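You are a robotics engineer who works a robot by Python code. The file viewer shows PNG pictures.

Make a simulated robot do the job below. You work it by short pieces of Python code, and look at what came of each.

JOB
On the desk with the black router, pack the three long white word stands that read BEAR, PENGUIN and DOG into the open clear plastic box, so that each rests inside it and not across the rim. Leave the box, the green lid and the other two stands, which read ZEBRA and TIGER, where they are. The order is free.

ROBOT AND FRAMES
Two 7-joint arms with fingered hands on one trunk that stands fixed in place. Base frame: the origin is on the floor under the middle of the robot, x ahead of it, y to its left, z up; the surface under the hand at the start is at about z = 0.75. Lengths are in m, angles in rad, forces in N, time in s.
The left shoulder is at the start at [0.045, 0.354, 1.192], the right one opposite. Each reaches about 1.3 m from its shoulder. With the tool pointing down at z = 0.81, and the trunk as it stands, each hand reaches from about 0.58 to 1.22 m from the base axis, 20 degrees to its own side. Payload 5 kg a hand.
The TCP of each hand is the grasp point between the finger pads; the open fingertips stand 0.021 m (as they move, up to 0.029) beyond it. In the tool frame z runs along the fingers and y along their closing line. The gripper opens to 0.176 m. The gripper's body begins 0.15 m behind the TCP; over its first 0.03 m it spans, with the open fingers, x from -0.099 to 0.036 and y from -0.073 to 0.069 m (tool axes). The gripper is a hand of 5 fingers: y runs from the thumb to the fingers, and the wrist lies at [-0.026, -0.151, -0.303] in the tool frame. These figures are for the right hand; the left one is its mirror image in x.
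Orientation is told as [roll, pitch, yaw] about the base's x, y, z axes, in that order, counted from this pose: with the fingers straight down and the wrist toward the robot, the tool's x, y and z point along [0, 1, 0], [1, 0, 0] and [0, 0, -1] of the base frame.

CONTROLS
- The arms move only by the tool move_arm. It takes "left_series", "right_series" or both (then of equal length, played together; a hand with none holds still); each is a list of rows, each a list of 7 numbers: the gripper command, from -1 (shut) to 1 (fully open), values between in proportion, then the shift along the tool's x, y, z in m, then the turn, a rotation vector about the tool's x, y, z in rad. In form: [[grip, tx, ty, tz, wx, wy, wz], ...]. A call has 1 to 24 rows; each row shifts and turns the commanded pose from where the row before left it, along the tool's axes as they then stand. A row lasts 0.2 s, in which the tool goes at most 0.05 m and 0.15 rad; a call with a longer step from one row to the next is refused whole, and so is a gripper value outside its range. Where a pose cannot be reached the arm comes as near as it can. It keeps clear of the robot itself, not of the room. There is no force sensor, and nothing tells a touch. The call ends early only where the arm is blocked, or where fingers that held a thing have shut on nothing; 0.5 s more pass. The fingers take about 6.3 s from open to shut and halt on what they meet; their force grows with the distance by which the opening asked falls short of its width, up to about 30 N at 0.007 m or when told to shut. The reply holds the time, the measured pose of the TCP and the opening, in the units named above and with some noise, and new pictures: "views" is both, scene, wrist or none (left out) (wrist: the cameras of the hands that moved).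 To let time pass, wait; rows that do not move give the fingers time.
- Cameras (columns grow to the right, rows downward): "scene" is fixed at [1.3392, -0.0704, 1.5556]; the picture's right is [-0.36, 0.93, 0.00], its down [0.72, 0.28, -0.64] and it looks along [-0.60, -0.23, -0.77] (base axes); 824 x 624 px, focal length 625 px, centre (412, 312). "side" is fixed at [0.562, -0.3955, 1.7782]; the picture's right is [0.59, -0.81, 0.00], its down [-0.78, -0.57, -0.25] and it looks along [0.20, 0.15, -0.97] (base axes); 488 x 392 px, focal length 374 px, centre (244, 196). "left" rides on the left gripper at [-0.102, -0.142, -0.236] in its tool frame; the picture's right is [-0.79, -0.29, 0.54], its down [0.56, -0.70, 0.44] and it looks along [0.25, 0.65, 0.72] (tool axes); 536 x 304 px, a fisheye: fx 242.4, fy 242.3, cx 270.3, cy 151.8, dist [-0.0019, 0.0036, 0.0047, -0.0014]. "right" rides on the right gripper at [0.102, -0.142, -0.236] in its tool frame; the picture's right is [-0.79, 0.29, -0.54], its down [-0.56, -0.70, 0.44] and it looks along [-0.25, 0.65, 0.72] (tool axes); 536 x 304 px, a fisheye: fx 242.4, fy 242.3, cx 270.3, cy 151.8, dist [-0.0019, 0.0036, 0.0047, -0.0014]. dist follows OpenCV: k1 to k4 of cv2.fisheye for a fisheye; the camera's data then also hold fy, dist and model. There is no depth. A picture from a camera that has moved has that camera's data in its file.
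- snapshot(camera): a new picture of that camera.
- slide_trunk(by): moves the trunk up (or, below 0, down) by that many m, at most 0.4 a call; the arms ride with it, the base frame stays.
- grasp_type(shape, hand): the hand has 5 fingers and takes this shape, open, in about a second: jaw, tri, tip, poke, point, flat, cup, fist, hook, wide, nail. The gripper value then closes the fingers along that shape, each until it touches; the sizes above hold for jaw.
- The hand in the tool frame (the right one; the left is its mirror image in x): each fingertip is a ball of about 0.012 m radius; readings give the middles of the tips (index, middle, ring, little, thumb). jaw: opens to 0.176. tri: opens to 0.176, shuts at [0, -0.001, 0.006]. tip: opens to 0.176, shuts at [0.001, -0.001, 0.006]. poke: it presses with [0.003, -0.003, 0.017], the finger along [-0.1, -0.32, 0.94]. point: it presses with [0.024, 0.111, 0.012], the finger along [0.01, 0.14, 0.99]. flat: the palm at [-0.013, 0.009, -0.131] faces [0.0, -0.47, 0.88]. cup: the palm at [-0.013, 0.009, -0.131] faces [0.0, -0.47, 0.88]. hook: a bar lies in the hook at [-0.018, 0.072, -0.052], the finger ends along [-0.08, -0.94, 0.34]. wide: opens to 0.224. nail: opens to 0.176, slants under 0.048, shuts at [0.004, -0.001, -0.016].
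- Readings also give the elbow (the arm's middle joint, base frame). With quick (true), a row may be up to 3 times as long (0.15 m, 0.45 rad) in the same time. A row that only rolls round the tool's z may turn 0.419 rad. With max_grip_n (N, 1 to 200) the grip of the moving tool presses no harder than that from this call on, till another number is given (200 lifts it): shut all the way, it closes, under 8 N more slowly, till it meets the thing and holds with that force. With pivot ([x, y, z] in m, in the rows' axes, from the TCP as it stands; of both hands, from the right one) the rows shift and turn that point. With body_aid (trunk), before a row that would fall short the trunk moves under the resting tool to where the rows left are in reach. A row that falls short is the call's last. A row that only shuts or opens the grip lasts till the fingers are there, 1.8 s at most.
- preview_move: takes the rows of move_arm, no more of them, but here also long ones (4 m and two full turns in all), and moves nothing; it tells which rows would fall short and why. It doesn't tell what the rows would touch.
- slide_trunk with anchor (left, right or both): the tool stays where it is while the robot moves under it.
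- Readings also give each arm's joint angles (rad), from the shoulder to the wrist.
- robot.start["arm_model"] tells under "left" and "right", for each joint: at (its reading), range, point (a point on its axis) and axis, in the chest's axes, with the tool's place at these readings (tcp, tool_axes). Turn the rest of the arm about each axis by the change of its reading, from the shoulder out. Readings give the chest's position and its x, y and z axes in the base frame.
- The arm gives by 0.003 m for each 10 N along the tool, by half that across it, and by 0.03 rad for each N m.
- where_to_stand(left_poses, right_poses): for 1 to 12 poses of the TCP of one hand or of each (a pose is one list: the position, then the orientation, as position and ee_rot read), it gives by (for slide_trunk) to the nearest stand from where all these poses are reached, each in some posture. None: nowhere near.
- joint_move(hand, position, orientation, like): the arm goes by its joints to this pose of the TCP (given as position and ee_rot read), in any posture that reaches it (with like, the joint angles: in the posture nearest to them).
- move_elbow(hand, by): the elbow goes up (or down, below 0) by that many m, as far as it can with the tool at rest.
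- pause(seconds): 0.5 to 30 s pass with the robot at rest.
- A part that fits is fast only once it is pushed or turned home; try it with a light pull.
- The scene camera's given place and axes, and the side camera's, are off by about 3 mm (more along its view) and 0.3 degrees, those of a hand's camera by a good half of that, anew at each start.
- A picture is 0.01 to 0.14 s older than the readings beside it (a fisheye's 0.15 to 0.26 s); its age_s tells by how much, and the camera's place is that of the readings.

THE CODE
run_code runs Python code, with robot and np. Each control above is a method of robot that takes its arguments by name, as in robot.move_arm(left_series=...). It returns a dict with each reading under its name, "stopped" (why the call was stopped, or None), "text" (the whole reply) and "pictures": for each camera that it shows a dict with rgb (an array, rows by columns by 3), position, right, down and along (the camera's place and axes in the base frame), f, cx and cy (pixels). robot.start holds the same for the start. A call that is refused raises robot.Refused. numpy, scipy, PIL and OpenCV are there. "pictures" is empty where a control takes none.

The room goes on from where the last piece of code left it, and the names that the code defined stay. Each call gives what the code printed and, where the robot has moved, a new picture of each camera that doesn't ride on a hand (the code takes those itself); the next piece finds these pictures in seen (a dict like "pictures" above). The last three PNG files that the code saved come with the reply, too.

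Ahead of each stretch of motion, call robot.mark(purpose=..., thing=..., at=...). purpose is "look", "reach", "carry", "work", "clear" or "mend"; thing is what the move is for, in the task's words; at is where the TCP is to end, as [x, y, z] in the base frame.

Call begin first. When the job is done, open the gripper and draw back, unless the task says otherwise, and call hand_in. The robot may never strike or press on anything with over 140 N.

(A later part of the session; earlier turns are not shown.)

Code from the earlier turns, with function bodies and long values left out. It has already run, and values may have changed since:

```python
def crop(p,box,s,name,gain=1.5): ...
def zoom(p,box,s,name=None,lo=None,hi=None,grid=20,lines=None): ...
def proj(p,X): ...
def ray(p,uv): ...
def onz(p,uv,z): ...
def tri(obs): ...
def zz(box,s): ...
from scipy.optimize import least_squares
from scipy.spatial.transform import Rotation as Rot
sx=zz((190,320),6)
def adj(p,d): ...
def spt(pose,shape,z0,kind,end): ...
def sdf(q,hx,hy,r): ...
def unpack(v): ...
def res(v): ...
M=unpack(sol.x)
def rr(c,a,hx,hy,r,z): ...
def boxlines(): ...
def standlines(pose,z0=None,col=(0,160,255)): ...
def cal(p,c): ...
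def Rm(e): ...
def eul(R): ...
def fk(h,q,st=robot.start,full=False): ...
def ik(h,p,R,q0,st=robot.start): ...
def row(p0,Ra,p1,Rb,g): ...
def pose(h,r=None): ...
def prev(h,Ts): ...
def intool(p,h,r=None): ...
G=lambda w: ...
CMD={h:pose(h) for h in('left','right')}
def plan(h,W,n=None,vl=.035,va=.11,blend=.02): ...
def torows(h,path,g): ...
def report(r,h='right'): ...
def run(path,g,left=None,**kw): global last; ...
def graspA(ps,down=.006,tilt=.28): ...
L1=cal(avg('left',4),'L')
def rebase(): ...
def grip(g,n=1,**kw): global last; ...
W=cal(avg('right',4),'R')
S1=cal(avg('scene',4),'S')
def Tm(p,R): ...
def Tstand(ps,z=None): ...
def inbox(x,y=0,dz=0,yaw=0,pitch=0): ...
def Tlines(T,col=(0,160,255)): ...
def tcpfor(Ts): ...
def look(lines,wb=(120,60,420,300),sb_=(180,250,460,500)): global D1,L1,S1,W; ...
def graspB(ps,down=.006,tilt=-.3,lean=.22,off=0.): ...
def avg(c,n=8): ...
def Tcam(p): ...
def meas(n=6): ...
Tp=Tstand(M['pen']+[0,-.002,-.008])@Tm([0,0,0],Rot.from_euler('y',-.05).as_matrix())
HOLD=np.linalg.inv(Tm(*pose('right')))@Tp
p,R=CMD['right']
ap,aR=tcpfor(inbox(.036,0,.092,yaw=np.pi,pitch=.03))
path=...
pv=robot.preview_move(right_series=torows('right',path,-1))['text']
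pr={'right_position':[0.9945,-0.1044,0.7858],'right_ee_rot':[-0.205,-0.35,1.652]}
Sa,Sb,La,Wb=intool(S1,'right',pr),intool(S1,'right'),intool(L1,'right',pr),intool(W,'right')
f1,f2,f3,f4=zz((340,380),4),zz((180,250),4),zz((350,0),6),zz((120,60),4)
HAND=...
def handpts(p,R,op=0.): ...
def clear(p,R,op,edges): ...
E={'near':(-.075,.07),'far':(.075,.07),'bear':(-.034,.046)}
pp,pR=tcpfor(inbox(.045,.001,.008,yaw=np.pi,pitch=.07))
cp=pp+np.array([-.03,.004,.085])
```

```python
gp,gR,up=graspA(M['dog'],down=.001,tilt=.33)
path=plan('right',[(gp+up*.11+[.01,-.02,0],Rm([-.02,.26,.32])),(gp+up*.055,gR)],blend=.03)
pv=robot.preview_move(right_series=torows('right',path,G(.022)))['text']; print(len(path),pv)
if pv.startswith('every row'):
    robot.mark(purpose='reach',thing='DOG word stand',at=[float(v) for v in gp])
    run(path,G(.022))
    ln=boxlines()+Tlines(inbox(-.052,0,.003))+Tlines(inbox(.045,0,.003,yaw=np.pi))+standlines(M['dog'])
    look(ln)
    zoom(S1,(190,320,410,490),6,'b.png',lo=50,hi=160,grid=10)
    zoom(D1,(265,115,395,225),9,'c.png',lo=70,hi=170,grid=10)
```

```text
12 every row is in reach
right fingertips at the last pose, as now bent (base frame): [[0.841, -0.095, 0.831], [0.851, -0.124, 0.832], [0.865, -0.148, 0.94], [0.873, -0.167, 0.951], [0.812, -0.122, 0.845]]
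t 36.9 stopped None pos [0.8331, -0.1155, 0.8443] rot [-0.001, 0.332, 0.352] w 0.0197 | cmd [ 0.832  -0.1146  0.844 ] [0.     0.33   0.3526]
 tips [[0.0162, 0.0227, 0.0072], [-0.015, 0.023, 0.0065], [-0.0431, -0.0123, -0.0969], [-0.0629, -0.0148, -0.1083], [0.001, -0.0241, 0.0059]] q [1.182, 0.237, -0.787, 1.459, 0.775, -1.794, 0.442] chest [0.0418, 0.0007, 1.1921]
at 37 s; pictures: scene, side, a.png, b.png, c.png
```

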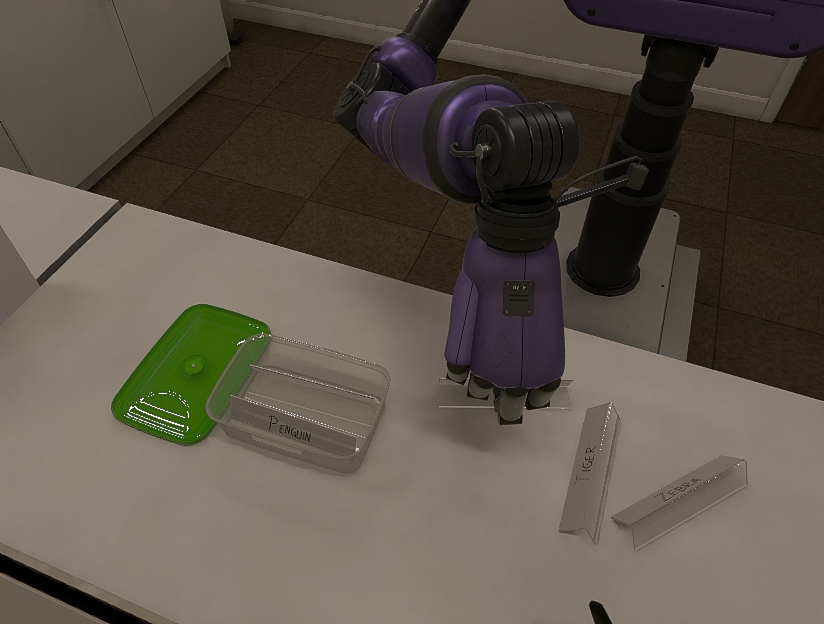

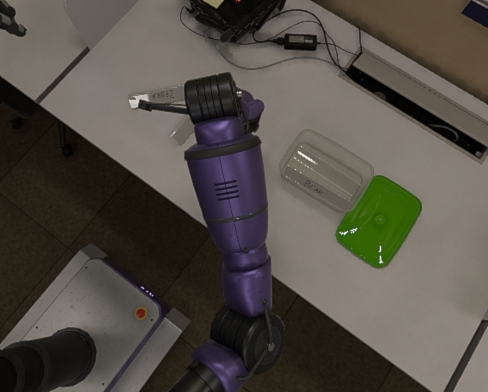

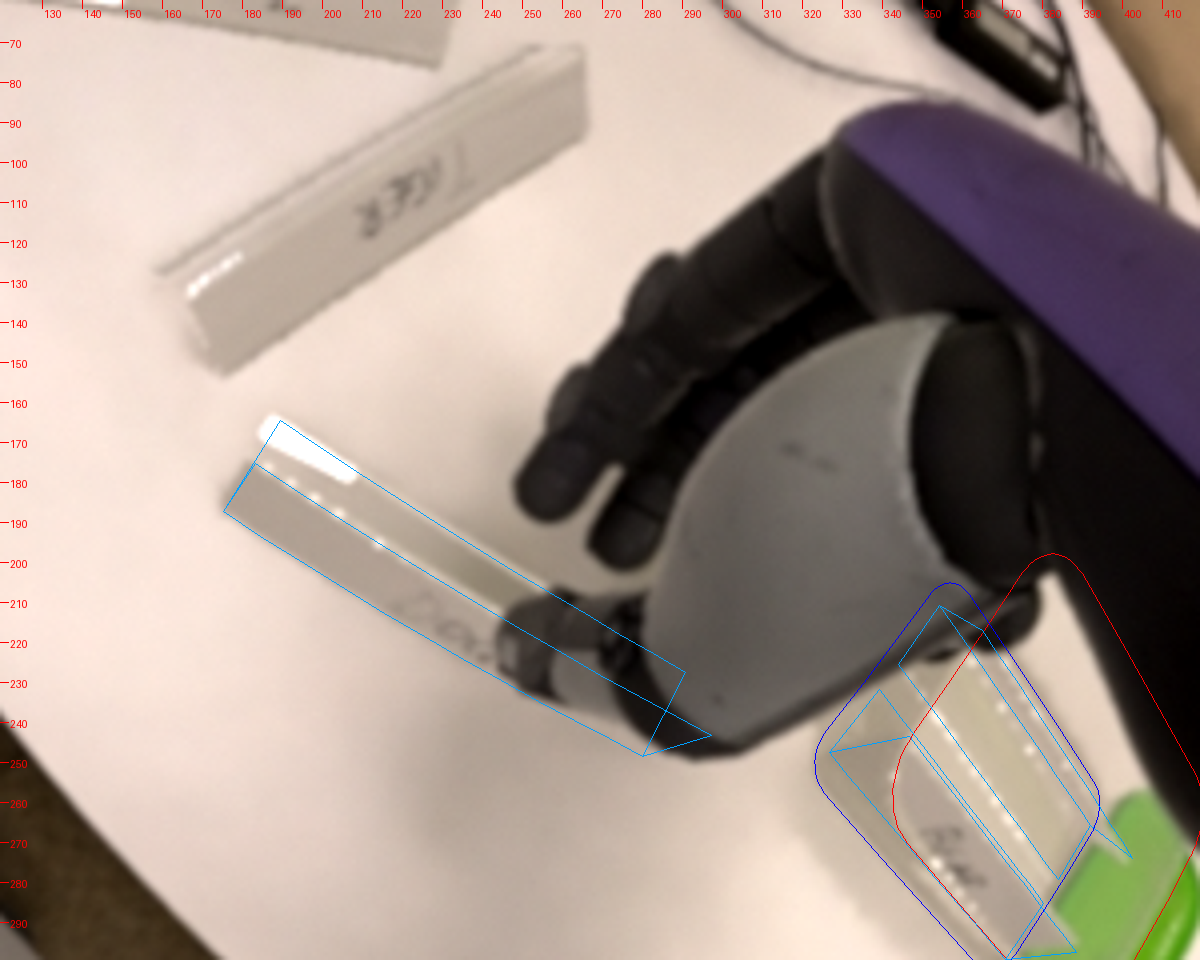

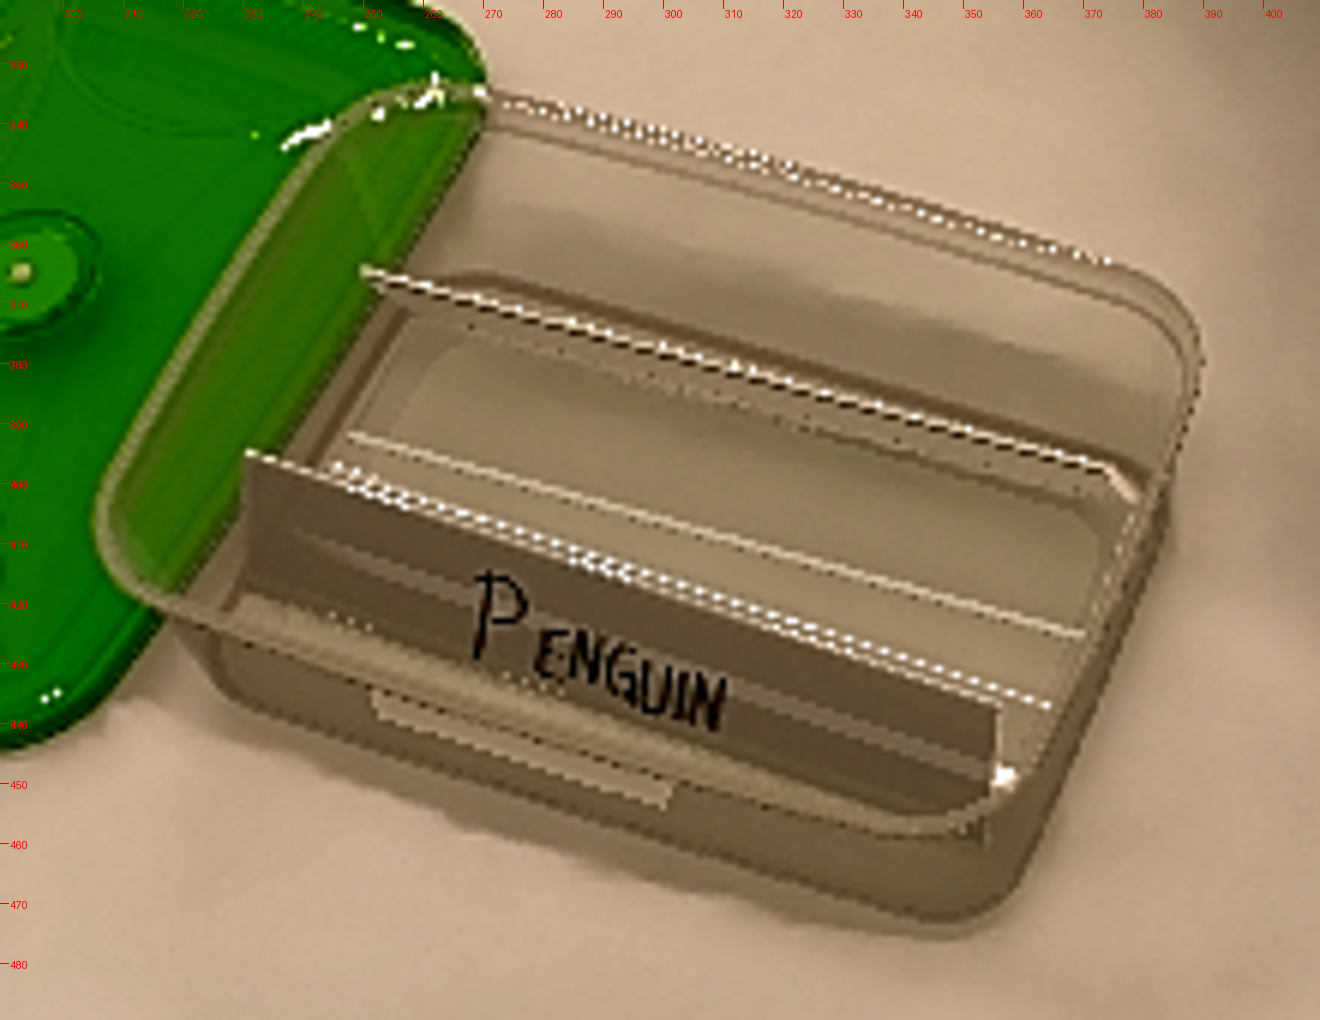

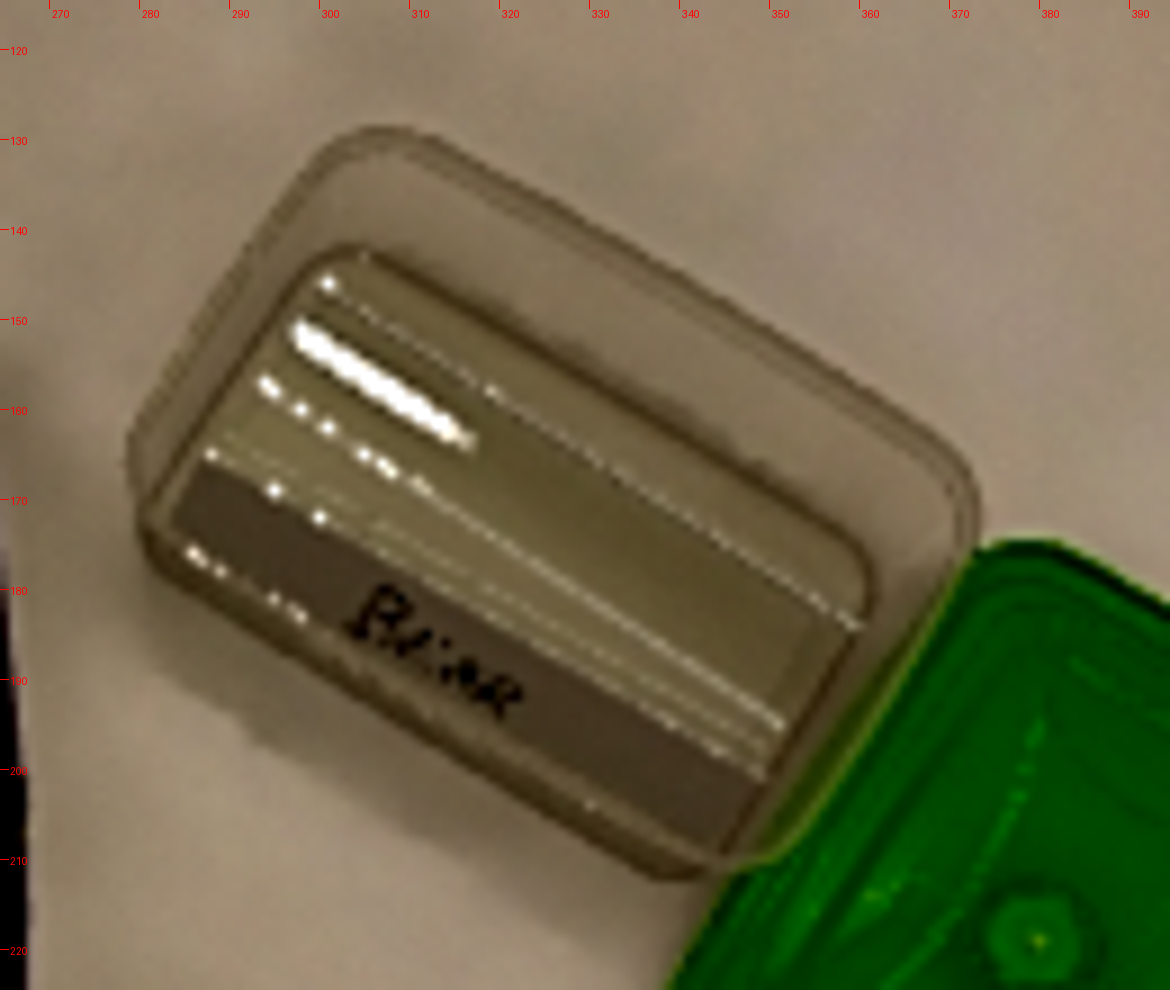

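```python
d9=zz((265,115),9); Ti=np.linalg.inv(Tstand(M['box']))
for k,(a,b) in {'bear top R':((362,270),(770,779)),'bear top L':((1112,470),(205,452)),'pen top R':((246,452),(862,630)),'pen top L':((1000,706),(322,280)),'pen toe R':((328,465),(787,726)),'pen toe L':((1055,707),(262,381))}.items():
    x,e=tri([(S1,sx(*a)),(D1,d9(*b))]); print(k,(Ti@np.r_[x,1])[:3],e)
HOLD=np.linalg.inv(Tm(gp,gR))@Tstand(M['dog'])@Tm([0,0,0],Rot.from_euler('y',-.06).as_matrix())
E={'near':(-.075,.07),'far':(.075,.07),'bear':(-.034,.046),'pen':(.026,.046)}
for pit in(0,-.1,-.2,-.3,-.4,-.5):
    for dz in np.arange(.005,.03,.001):
        c=[(min(clear(*tcpfor(inbox(x,0,dz,pitch=pit)),.010,E).values()),x) for x in np.arange(-.035,.01,.001)]
        if max(c)[0]>0: 
            T_=inbox(max(c)[1],0,dz,pitch=pit); print(pit,round(dz,3),np.round(max(c),4),'toe',(Ti@T_@[.04,0,.001,1])[:3],'tcp',(Ti@np.r_[tcpfor(T_)[0],1])[:3]); break
```

```text
bear top R [-0.0322 -0.1002  0.0443] [array([-0.6, -0. ]), array([-0.3, -0. ])]
bear top L [-0.0376  0.0956  0.0435] [array([-0.7,  0. ]), array([-0.4, -0.1])]
pen top R [ 0.0238 -0.1009  0.0445] [array([-0.3, -0. ]), array([-0.2, -0. ])]
pen top L [0.03   0.0946 0.0456] [array([-0.5, -0. ]), array([-0.2, -0. ])]
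pen toe R [ 0.0007 -0.1009  0.0037] [array([-0.4, -0. ]), array([-0.2, -0. ])]
pen toe L [0.0068 0.0964 0.0057] [array([-0.6, -0. ]), array([-0.3, -0.1])]
0 0.027 [ 0.001 -0.035] toe [0.005 0.    0.028] tcp [-0.0163  0.      0.0676]
-0.1 0.02 [ 0.0004 -0.035 ] toe [0.0047 0.     0.025 ] tcp [-0.0205  0.      0.0623]
-0.2 0.013 [ 0.0002 -0.035 ] toe [0.004  0.     0.0219] tcp [-0.0248  0.      0.0565]
-0.3 0.005 [ 0.0007 -0.035 ] toe [0.0029 0.     0.0178] tcp [-0.0292  0.      0.0493]
-0.4 0.01 [ 0.0002 -0.03  ] toe [0.0065 0.     0.0265] tcp [-0.0286  0.      0.0547]
-0.5 0.013 [0.0005 0.001 ] toe [0.0356 0.     0.0331] tcp [-0.0021  0.      0.0576]
at 37 s; pictures: none, as the robot has not moved
```

```python
E={'near':(-.075,.07),'far':(.075,.07),'bear':(-.034,.045),'pen':(.026,.045)}
def search(op):
  for pit in(0,-.1,-.2,-.3,-.4,-.5,-.6):
    for dz in np.arange(.005,.03,.001):
        c=[(min(clear(*tcpfor(inbox(x,0,dz,pitch=pit)),op,E).values()),x) for x in np.arange(-.028,-.010,.001)-pit*.044]
        if max(c)[0]>0: 
            T_=inbox(max(c)[1],0,dz,pitch=pit); print(op,pit,round(dz,3),np.round(max(c),4),'toe',(Ti@T_@[.04,0,.001,1])[:3],'tcp',(Ti@np.r_[tcpfor(T_)[0],1])[:3]); break
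search(.009); search(.001)
robot.mark(purpose='reach',thing='DOG word stand',at=[float(v) for v in gp])
run(plan('right',[(gp,gR)],n=6),G(.022))
grip(-1,1,max_grip_n=15)
look(standlines(M['dog']),sb_=(400,300,660,500))
```

```text
0.009 0 0.026 [ 0.0004 -0.027 ] toe [0.013 0.    0.027] tcp [-0.0083  0.      0.0666]
0.009 -0.1 0.021 [ 0.0003 -0.0236] toe [0.0161 0.     0.026 ] tcp [-0.0091  0.      0.0633]
0.009 -0.2 0.017 [ 0.0006 -0.0192] toe [0.0198 0.     0.0259] tcp [-0.009   0.      0.0605]
0.009 -0.3 0.014 [ 0.0004 -0.0128] toe [0.0251 0.     0.0268] tcp [-0.007   0.      0.0583]
0.009 -0.4 0.012 [ 0.0001 -0.0064] toe [0.0301 0.     0.0285] tcp [-0.005   0.      0.0567]
0.009 -0.5 0.011 [0.0003 0.    ] toe [0.0346 0.     0.0311] tcp [-0.0031  0.      0.0556]
0.009 -0.6 0.011 [0.0001 0.0064] toe [0.0388 0.     0.0344] tcp [-0.0011  0.      0.055 ]
0.001 0 0.024 [ 0.0003 -0.028 ] toe [0.012 0.    0.025] tcp [-0.0093  0.      0.0646]
0.001 -0.1 0.019 [ 0.0002 -0.0236] toe [0.0161 0.     0.024 ] tcp [-0.0091  0.      0.0613]
0.001 -0.2 0.015 [ 0.0004 -0.0192] toe [0.0198 0.     0.0239] tcp [-0.009   0.      0.0585]
0.001 -0.3 0.012 [ 0.0009 -0.0138] toe [0.0241 0.     0.0248] tcp [-0.008   0.      0.0563]
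0.001 -0.4 0.009 [ 0.0003 -0.0084] toe [0.0281 0.     0.0255] tcp [-0.007   0.      0.0537]
0.001 -0.5 0.008 [ 0.0005 -0.001 ] toe [ 0.0336 -0.      0.0281] tcp [-0.0041  0.      0.0526]
0.001 -0.6 0.008 [0.0006 0.0054] toe [0.0378 0.     0.0314] tcp [-0.0021  0.      0.052 ]
t 38.6 stopped None pos [0.8128, -0.1232, 0.7919] rot [-0.002, 0.331, 0.353] w 0.0197 | cmd [ 0.8132 -0.1214  0.7927] [-0.      0.33    0.3526]
 tips [[0.0162, 0.0227, 0.0072], [-0.015, 0.023, 0.0065], [-0.0431, -0.0123, -0.0969], [-0.0629, -0.0148, -0.1083], [0.001, -0.0241, 0.0059]] q [1.098, 0.272, -0.799, 1.524, 0.747, -1.756, 0.457] chest [0.0415, 0.0004, 1.1921]
t 39.7 stopped None pos [0.8129, -0.1232, 0.7917] rot [-0.002, 0.331, 0.353] w 0.0 | cmd [ 0.8132 -0.1214  0.7927] [-0.      0.33    0.3526]
 tips [[0.0152, 0.0117, 0.0069], [-0.0152, 0.011, 0.0077], [-0.0427, -0.0126, -0.0983], [-0.0645, -0.0148, -0.1091], [-0.0008, -0.0127, 0.006]] q [1.098, 0.272, -0.799, 1.524, 0.747, -1.756, 0.457] chest [0.0417, 0.0004, 1.1921]
at 40 s; pictures: scene, side, a.png, b.png, c.png
```

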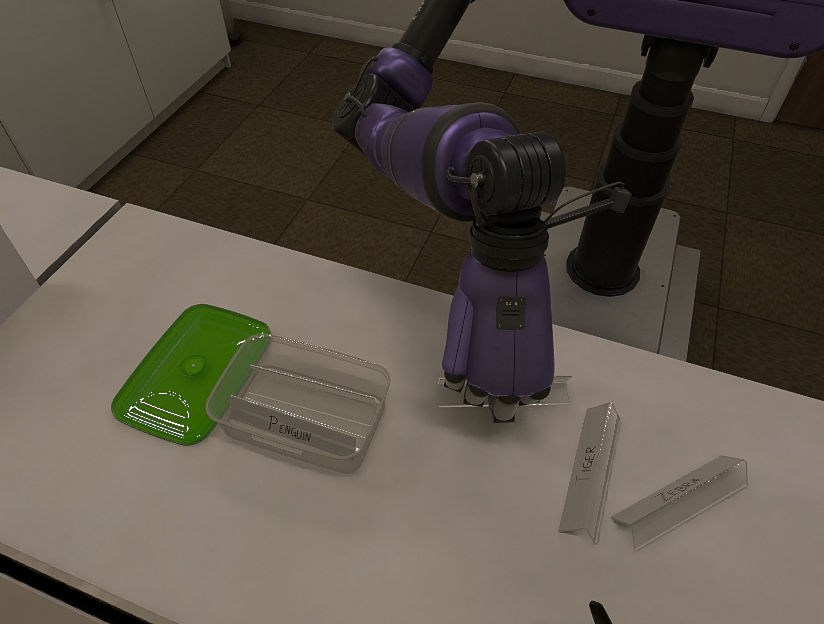

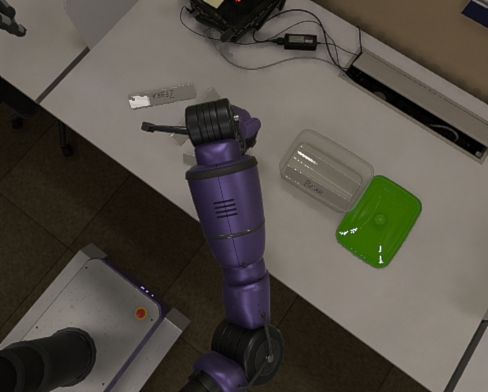

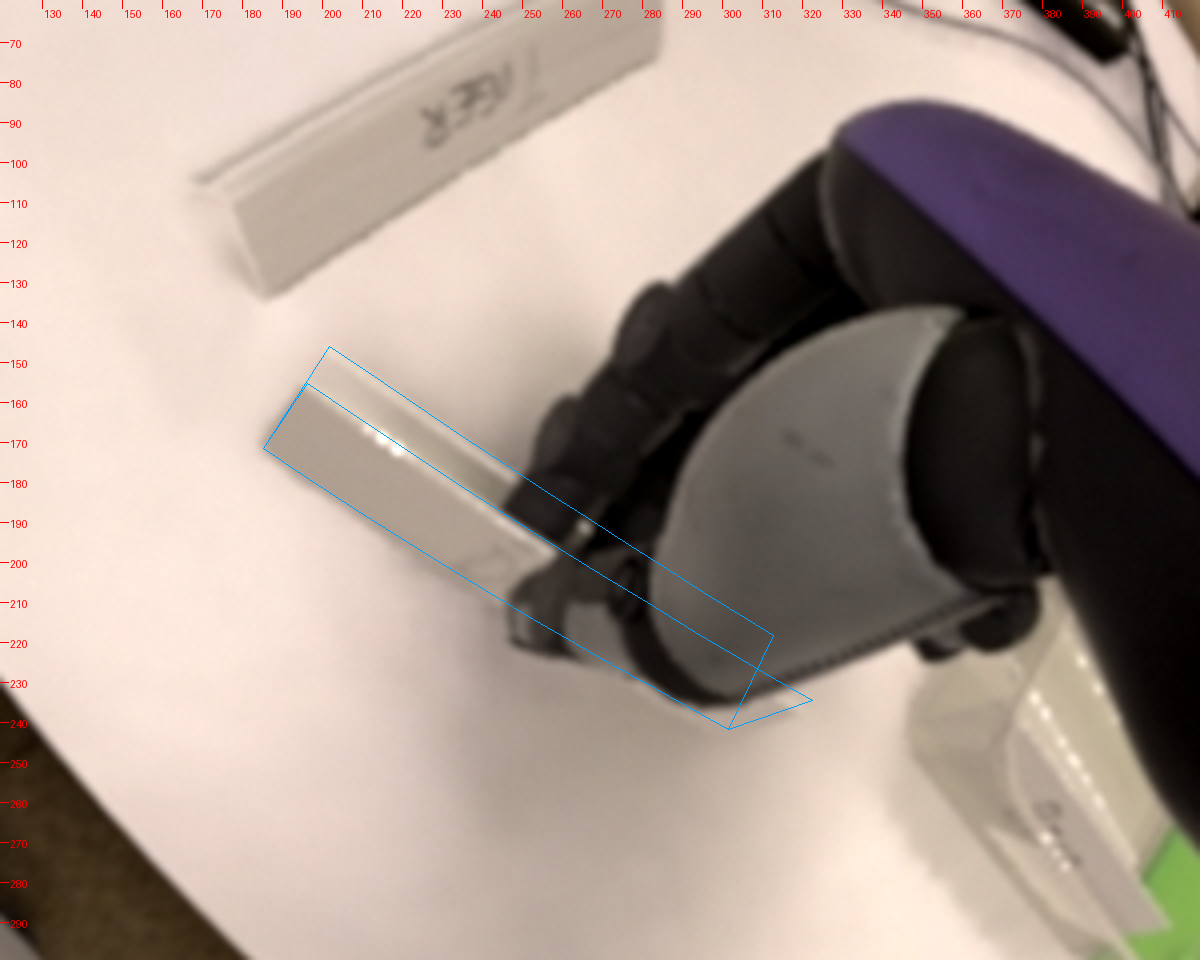

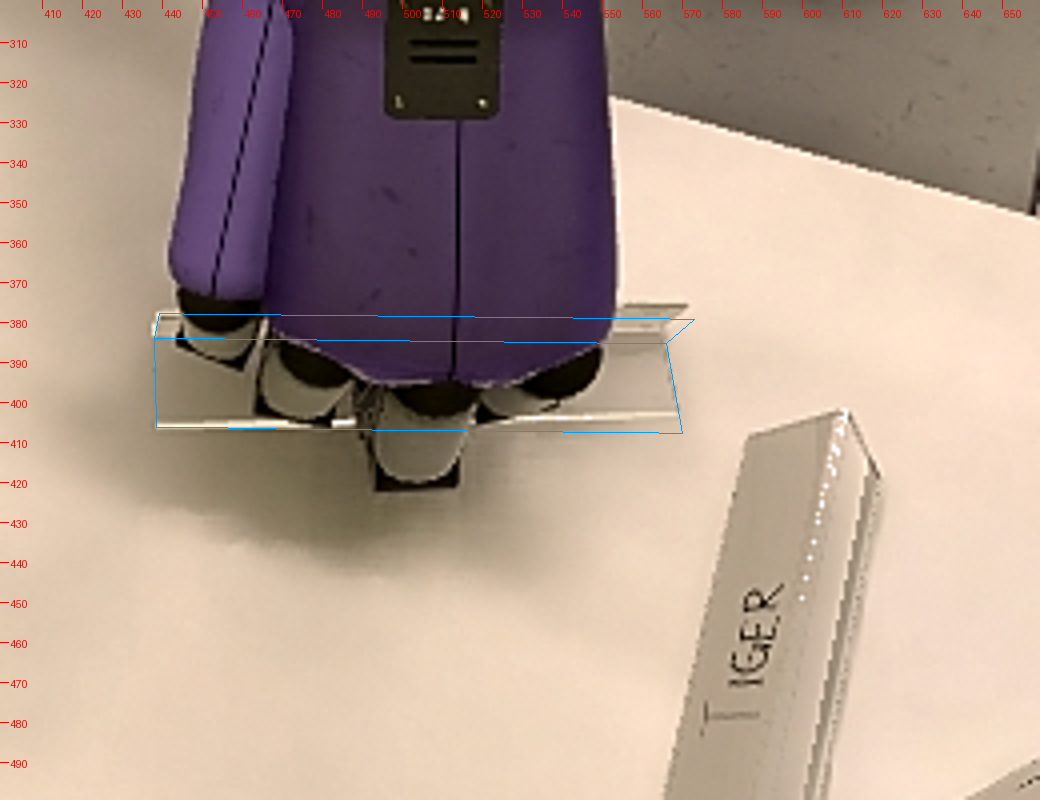

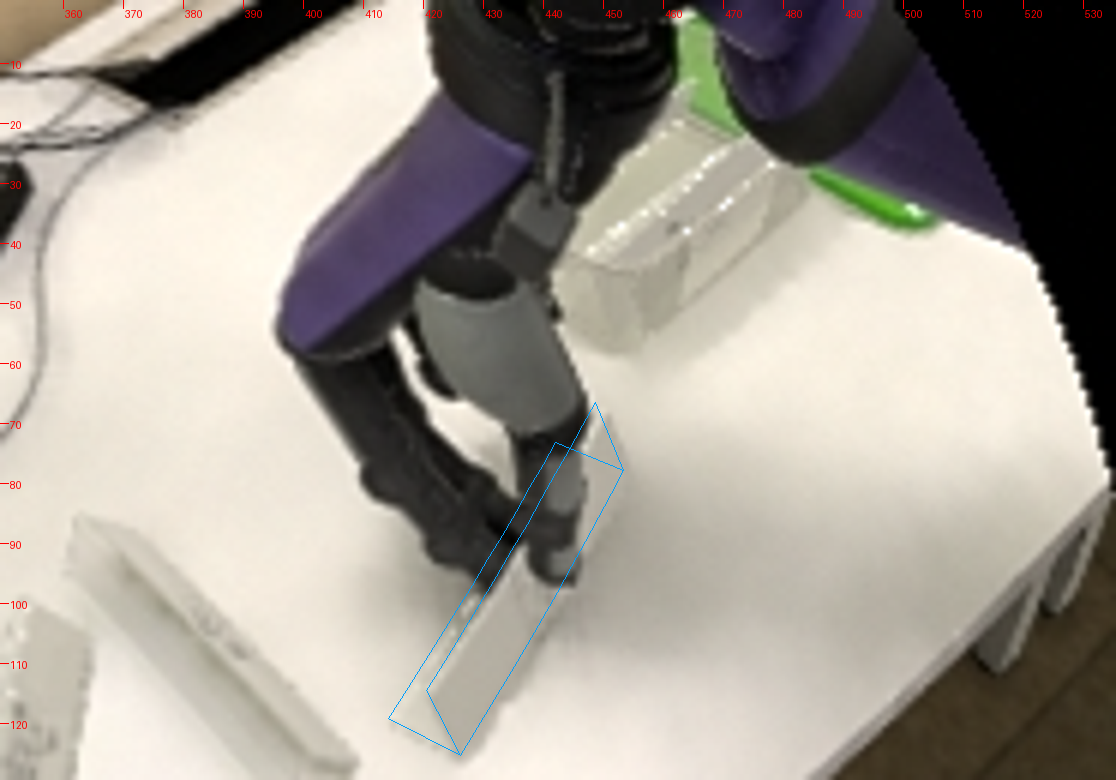

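```python
Td=Tstand(M['dog']+[-.0015,-.001,.025])@Tm([0,0,0],Rot.from_euler('y',-.03).as_matrix())
HOLD=np.linalg.inv(Tm(*pose('right')))@Td
pp,pR=tcpfor(inbox(-.008,-.001,.011,pitch=-.38)); print(pp,eul(pR))
p,R=CMD['right']; ap,aR=tcpfor(inbox(-.023,-.001,.09,pitch=-.3))
path=[CMD['right']]+plan('right',[(p+[.01,-.005,.085],R),(ap+[-.035,.08,.022],Rot.from_euler('zy',[.07,.07]).as_matrix()@aR),(ap,aR)],vl=.03)
pv=robot.preview_move(right_series=torows('right',path,-1))['text']; print(len(path),pv)
if pv.startswith('every row'):
    robot.mark(purpose='carry',thing='DOG word stand',at=[float(v) for v in pp])
    run(path,-1)
    look(Tlines(Tm(*pose('right'))@HOLD))
```

```text
[ 0.9491 -0.3852  0.8061] [ 0.0064 -0.0189  0.0182]
16 every row is in reach
right fingertips at the last pose, as now bent (base frame): [[0.949, -0.371, 0.877], [0.949, -0.401, 0.877], [0.932, -0.43, 0.983], [0.93, -0.451, 0.994], [0.924, -0.387, 0.88]]
t 43.4 stopped None pos [0.9387, -0.3863, 0.8864] rot [0.002, 0.065, 0.02] w 0.0 | cmd [ 0.9376 -0.3857  0.8848] [0.0046 0.0611 0.0182]
 tips [[0.0145, 0.0127, 0.0082], [-0.0152, 0.011, 0.0077], [-0.0434, -0.0069, -0.1141], [-0.0655, -0.0102, -0.1236], [-0.0005, -0.0118, 0.0044]] q [1.11, 0.559, -0.599, 1.511, 0.693, -1.58, 0.447] chest [0.0418, 0.0002, 1.1939]
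at 43 s; pictures: scene, side, a.png, b.png, c.png
```

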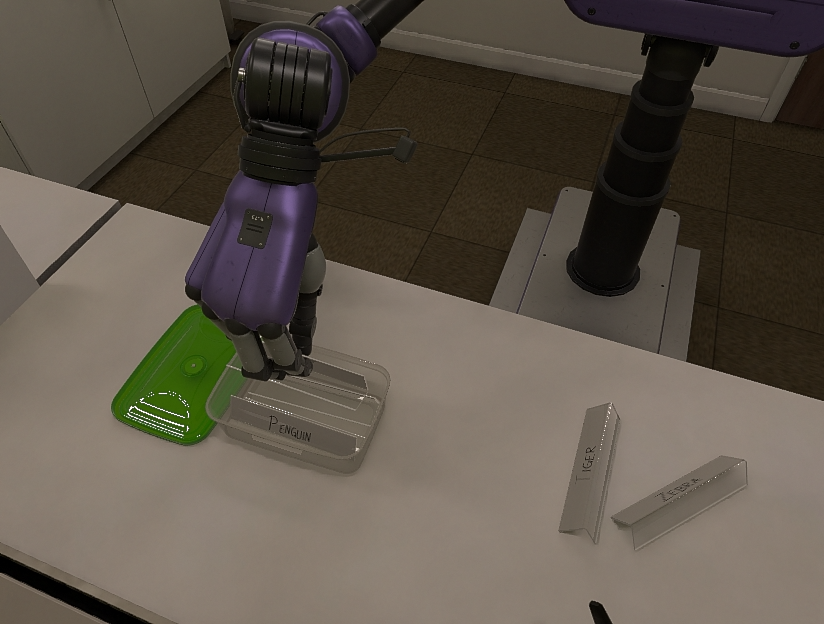

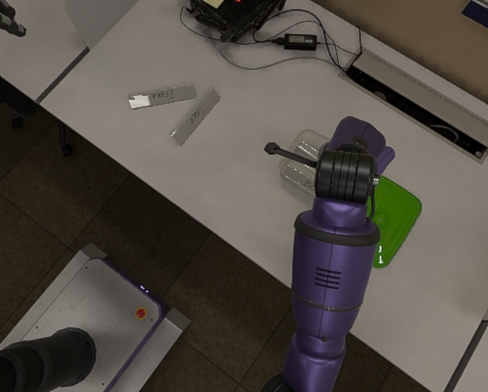

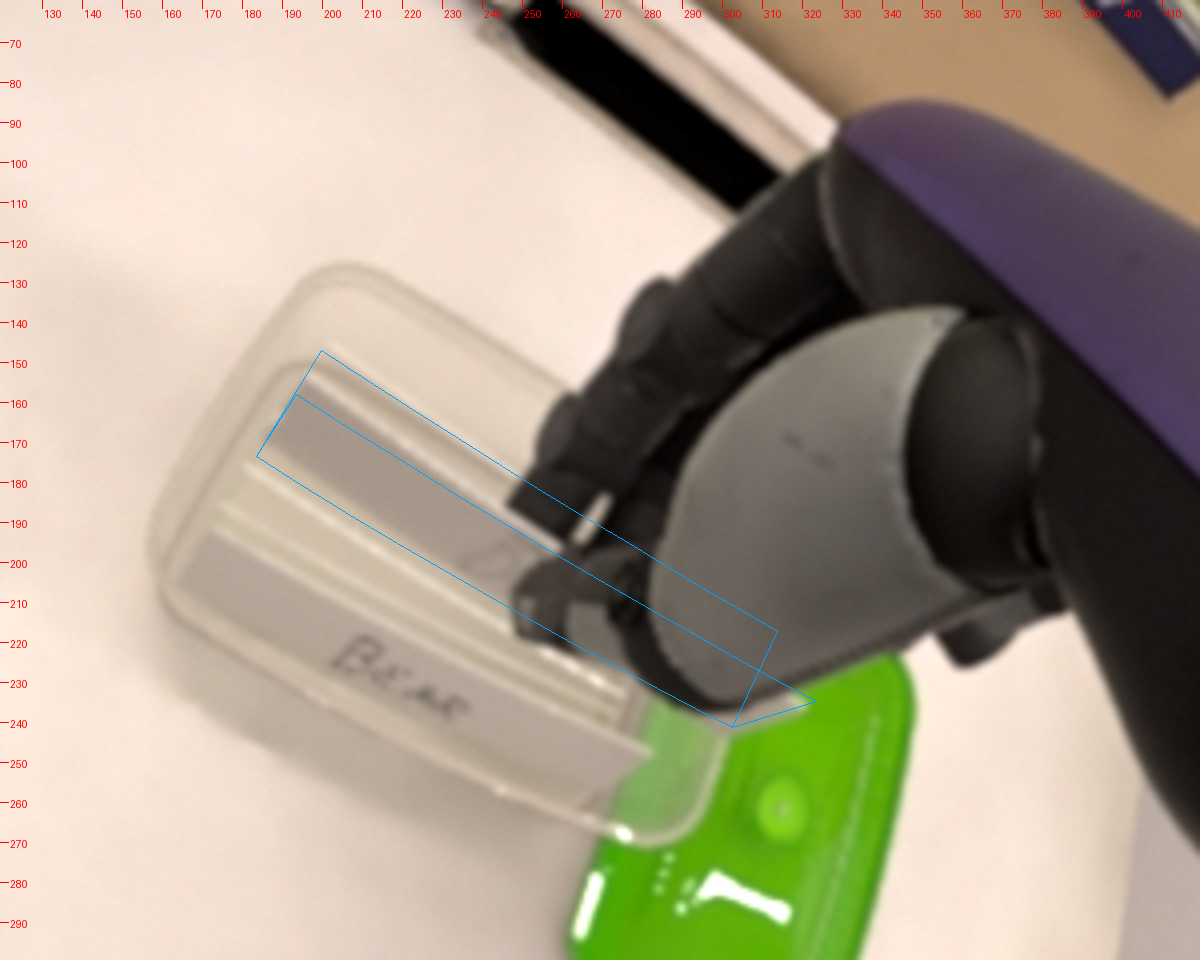

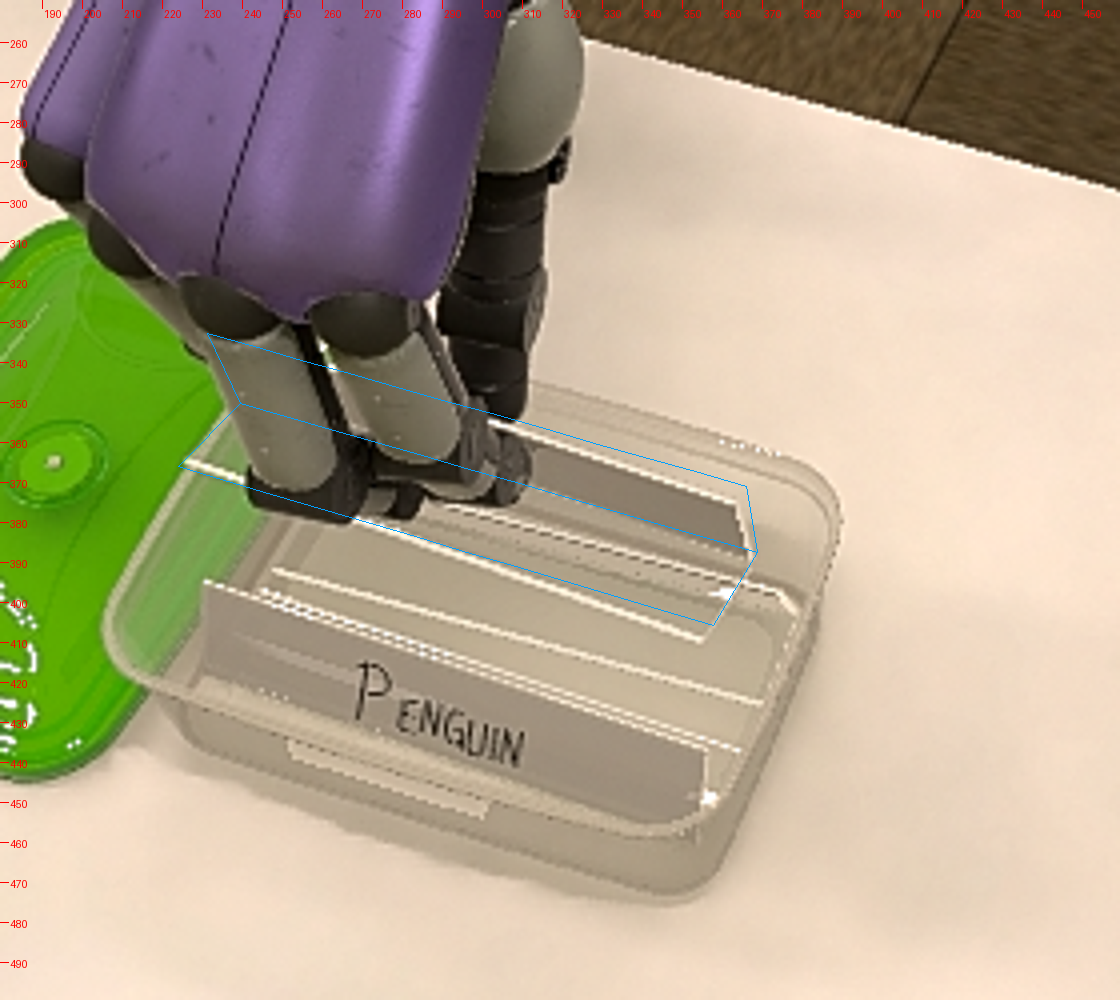

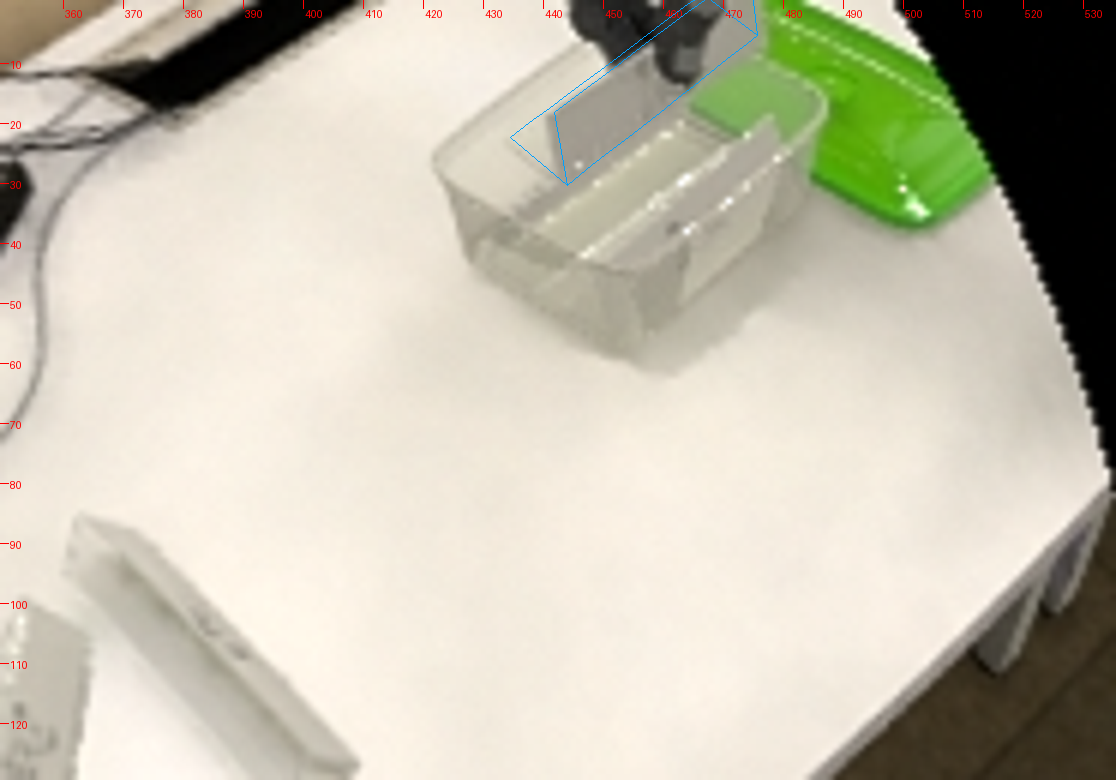

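```python
ob=[(S1,f2(738,503),'top',1),(S1,f2(750,558),'heel',1),(S1,f2(703,641),'toe',1),(S1,f2(184,460),'toe',-1),
(W,f4(305,384),'top',1),(W,f4(265,445),'heel',1),(W,f4(330,343),'toe',1),(W,f4(811,708),'top',-1),(W,f4(727,733),'heel',-1),(L1,f3(546,114),'top',1)]
T0=Tm(*pose('right'))@HOLD
def dT(v): return Tm(v[:3],Rot.from_rotvec(v[3:]).as_matrix())
def rf(v):
    T_=T0@dT(v); return np.concatenate([proj(c,(T_@np.r_[spt([0,0,0],M['shape'],0,k,e),1])[:3])-uv for c,uv,k,e in ob]+[v[3:]/.05])
s=least_squares(rf,np.zeros(6)); print(s.x,np.round(s.fun,1))
Tn=T0@dT(s.x); B=Ti@Tn; print('in box',B[:3,3],Rot.from_matrix(B[:3,:3]).as_euler('xyz'))
rebase(); HOLD=np.linalg.inv(Tm(*pose('right')))@Tn
way=[inbox(-.022,-.001,.045,pitch=-.3,yaw=-.01),inbox(-.021,-.001,.026,pitch=-.31,yaw=-.01),inbox(-.010,-.001,.011,pitch=-.38,yaw=-.01)]
path=plan('right',[tcpfor(w) for w in way],n=10,blend=.004)
for p,R in path:
    B=Ti@Tm(p,R)@HOLD; print('heel',B[[0,2],3],'toeR',(B@[.04,-.098,.002,1])[[0,2]],'toeL',(B@[.04,.098,.002,1])[[0,2]],clear(p,R,0,E))
print(clear(p,R,.009,E))
```

```text
[ 0.0002  0.     -0.0013 -0.0088  0.0198 -0.0394] [ 0.4 -0.6  0.6  1.6  0.2 -0.7 -0.9  0.6  0.1 -0.6 -0.6  0.3  0.3  0.4  0.3  0.2  0.1  0.6  0.1 -0.7 -0.2  0.4 -0.8]
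in box [-0.0215 -0.0018  0.0905] [ 0.0003 -0.2763 -0.0384]
heel [-0.0215  0.0876] toeR [0.0128 0.1005] toeL [0.0199 0.1005] {'near': 0.0608, 'far': 0.0746, 'bear': 0.0704, 'pen': 0.0742}
heel [-0.0216  0.0789] toeR [0.0132 0.092 ] toeL [0.0192 0.092 ] {'near': 0.0539, 'far': 0.0682, 'bear': 0.0617, 'pen': 0.0664}
heel [-0.0218  0.0673] toeR [0.0137 0.0806] toeL [0.0183 0.0807] {'near': 0.0455, 'far': 0.0604, 'bear': 0.05, 'pen': 0.0563}
heel [-0.0219  0.0558] toeR [0.0142 0.0693] toeL [0.0174 0.0693] {'near': 0.0385, 'far': 0.0535, 'bear': 0.0384, 'pen': 0.0465}
heel [-0.0219  0.0442] toeR [0.0147 0.0579] toeL [0.0168 0.0579] {'near': 0.0323, 'far': 0.0471, 'bear': 0.0268, 'pen': 0.0362}
heel [-0.0213  0.0327] toeR [0.0152 0.0466] toeL [0.0172 0.0466] {'near': 0.0266, 'far': 0.0405, 'bear': 0.0153, 'pen': 0.0259}
heel [-0.0185  0.0227] toeR [0.0178 0.0374] toeL [0.0198 0.0374] {'near': 0.0226, 'far': 0.0342, 'bear': 0.0058, 'pen': 0.0166}
heel [-0.0138  0.0162] toeR [0.022 0.032] toeL [0.024 0.032] {'near': 0.0208, 'far': 0.0295, 'bear': 0.0012, 'pen': 0.0101}
heel [-0.011   0.0123] toeR [0.0246 0.0288] toeL [0.0265 0.0288] {'near': 0.0204, 'far': 0.0267, 'bear': 0.0, 'pen': 0.0063}
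heel [-0.01   0.011] toeR [0.0254 0.0277] toeL [0.0274 0.0277] {'near': 0.0201, 'far': 0.0258, 'bear': -0.0002, 'pen': 0.005}
{'near': 0.017, 'far': 0.0229, 'bear': -0.0041, 'pen': 0.0029}
at 43 s; pictures: none, as the robot has not moved
```

```python
way=[inbox(-.022,-.001,.045,pitch=-.29,yaw=-.005),inbox(-.021,-.001,.027,pitch=-.30,yaw=-.005),inbox(-.0095,-.001,.0115,pitch=-.345,yaw=-.005)]
path=plan('right',[tcpfor(w) for w in way],n=10,blend=.004); pp,pR=path[-1]; print(clear(pp,pR,.009,E))
robot.mark(purpose='carry',thing='DOG word stand',at=[float(v) for v in pp])
run(path,-1)
cp=pp+np.array([0.004,0,.08])
robot.mark(purpose='clear',thing='DOG word stand',at=[float(v) for v in cp])
grip(G(.010))
look([])
```

```text
{'near': 0.0204, 'far': 0.0194, 'bear': -0.0019, 'pen': 0.0014}
t 45.8 stopped None pos [0.9463, -0.3851, 0.817] rot [0.011, -0.001, 0.056] w 0.0 | cmd [ 0.9476 -0.385   0.8077] [ 0.0006 -0.0037  0.0532]
 tips [[0.0145, 0.0127, 0.0082], [-0.0152, 0.011, 0.0077], [-0.0434, -0.0069, -0.1141], [-0.0655, -0.0102, -0.1236], [-0.0005, -0.0118, 0.0044]] q [0.995, 0.574, -0.593, 1.529, 0.651, -1.419, 0.424] chest [0.0411, 0.0004, 1.1942]
t 47.1 stopped None pos [0.9489, -0.3854, 0.816] rot [0.011, -0.006, 0.058] w 0.0119 | cmd [ 0.9476 -0.385   0.8077] [ 0.0006 -0.0037  0.0532]
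 tips [[0.0145, 0.0165, 0.0071], [-0.0148, 0.018, 0.0069], [-0.0441, -0.0111, -0.1004], [-0.0645, -0.0149, -0.1106], [-0.0001, -0.0146, 0.0034]] q [0.993, 0.574, -0.593, 1.531, 0.646, -1.414, 0.426] chest [0.0416, 0.0003, 1.1941]
at 47 s; pictures: scene, side, a.png, b.png, c.png
```

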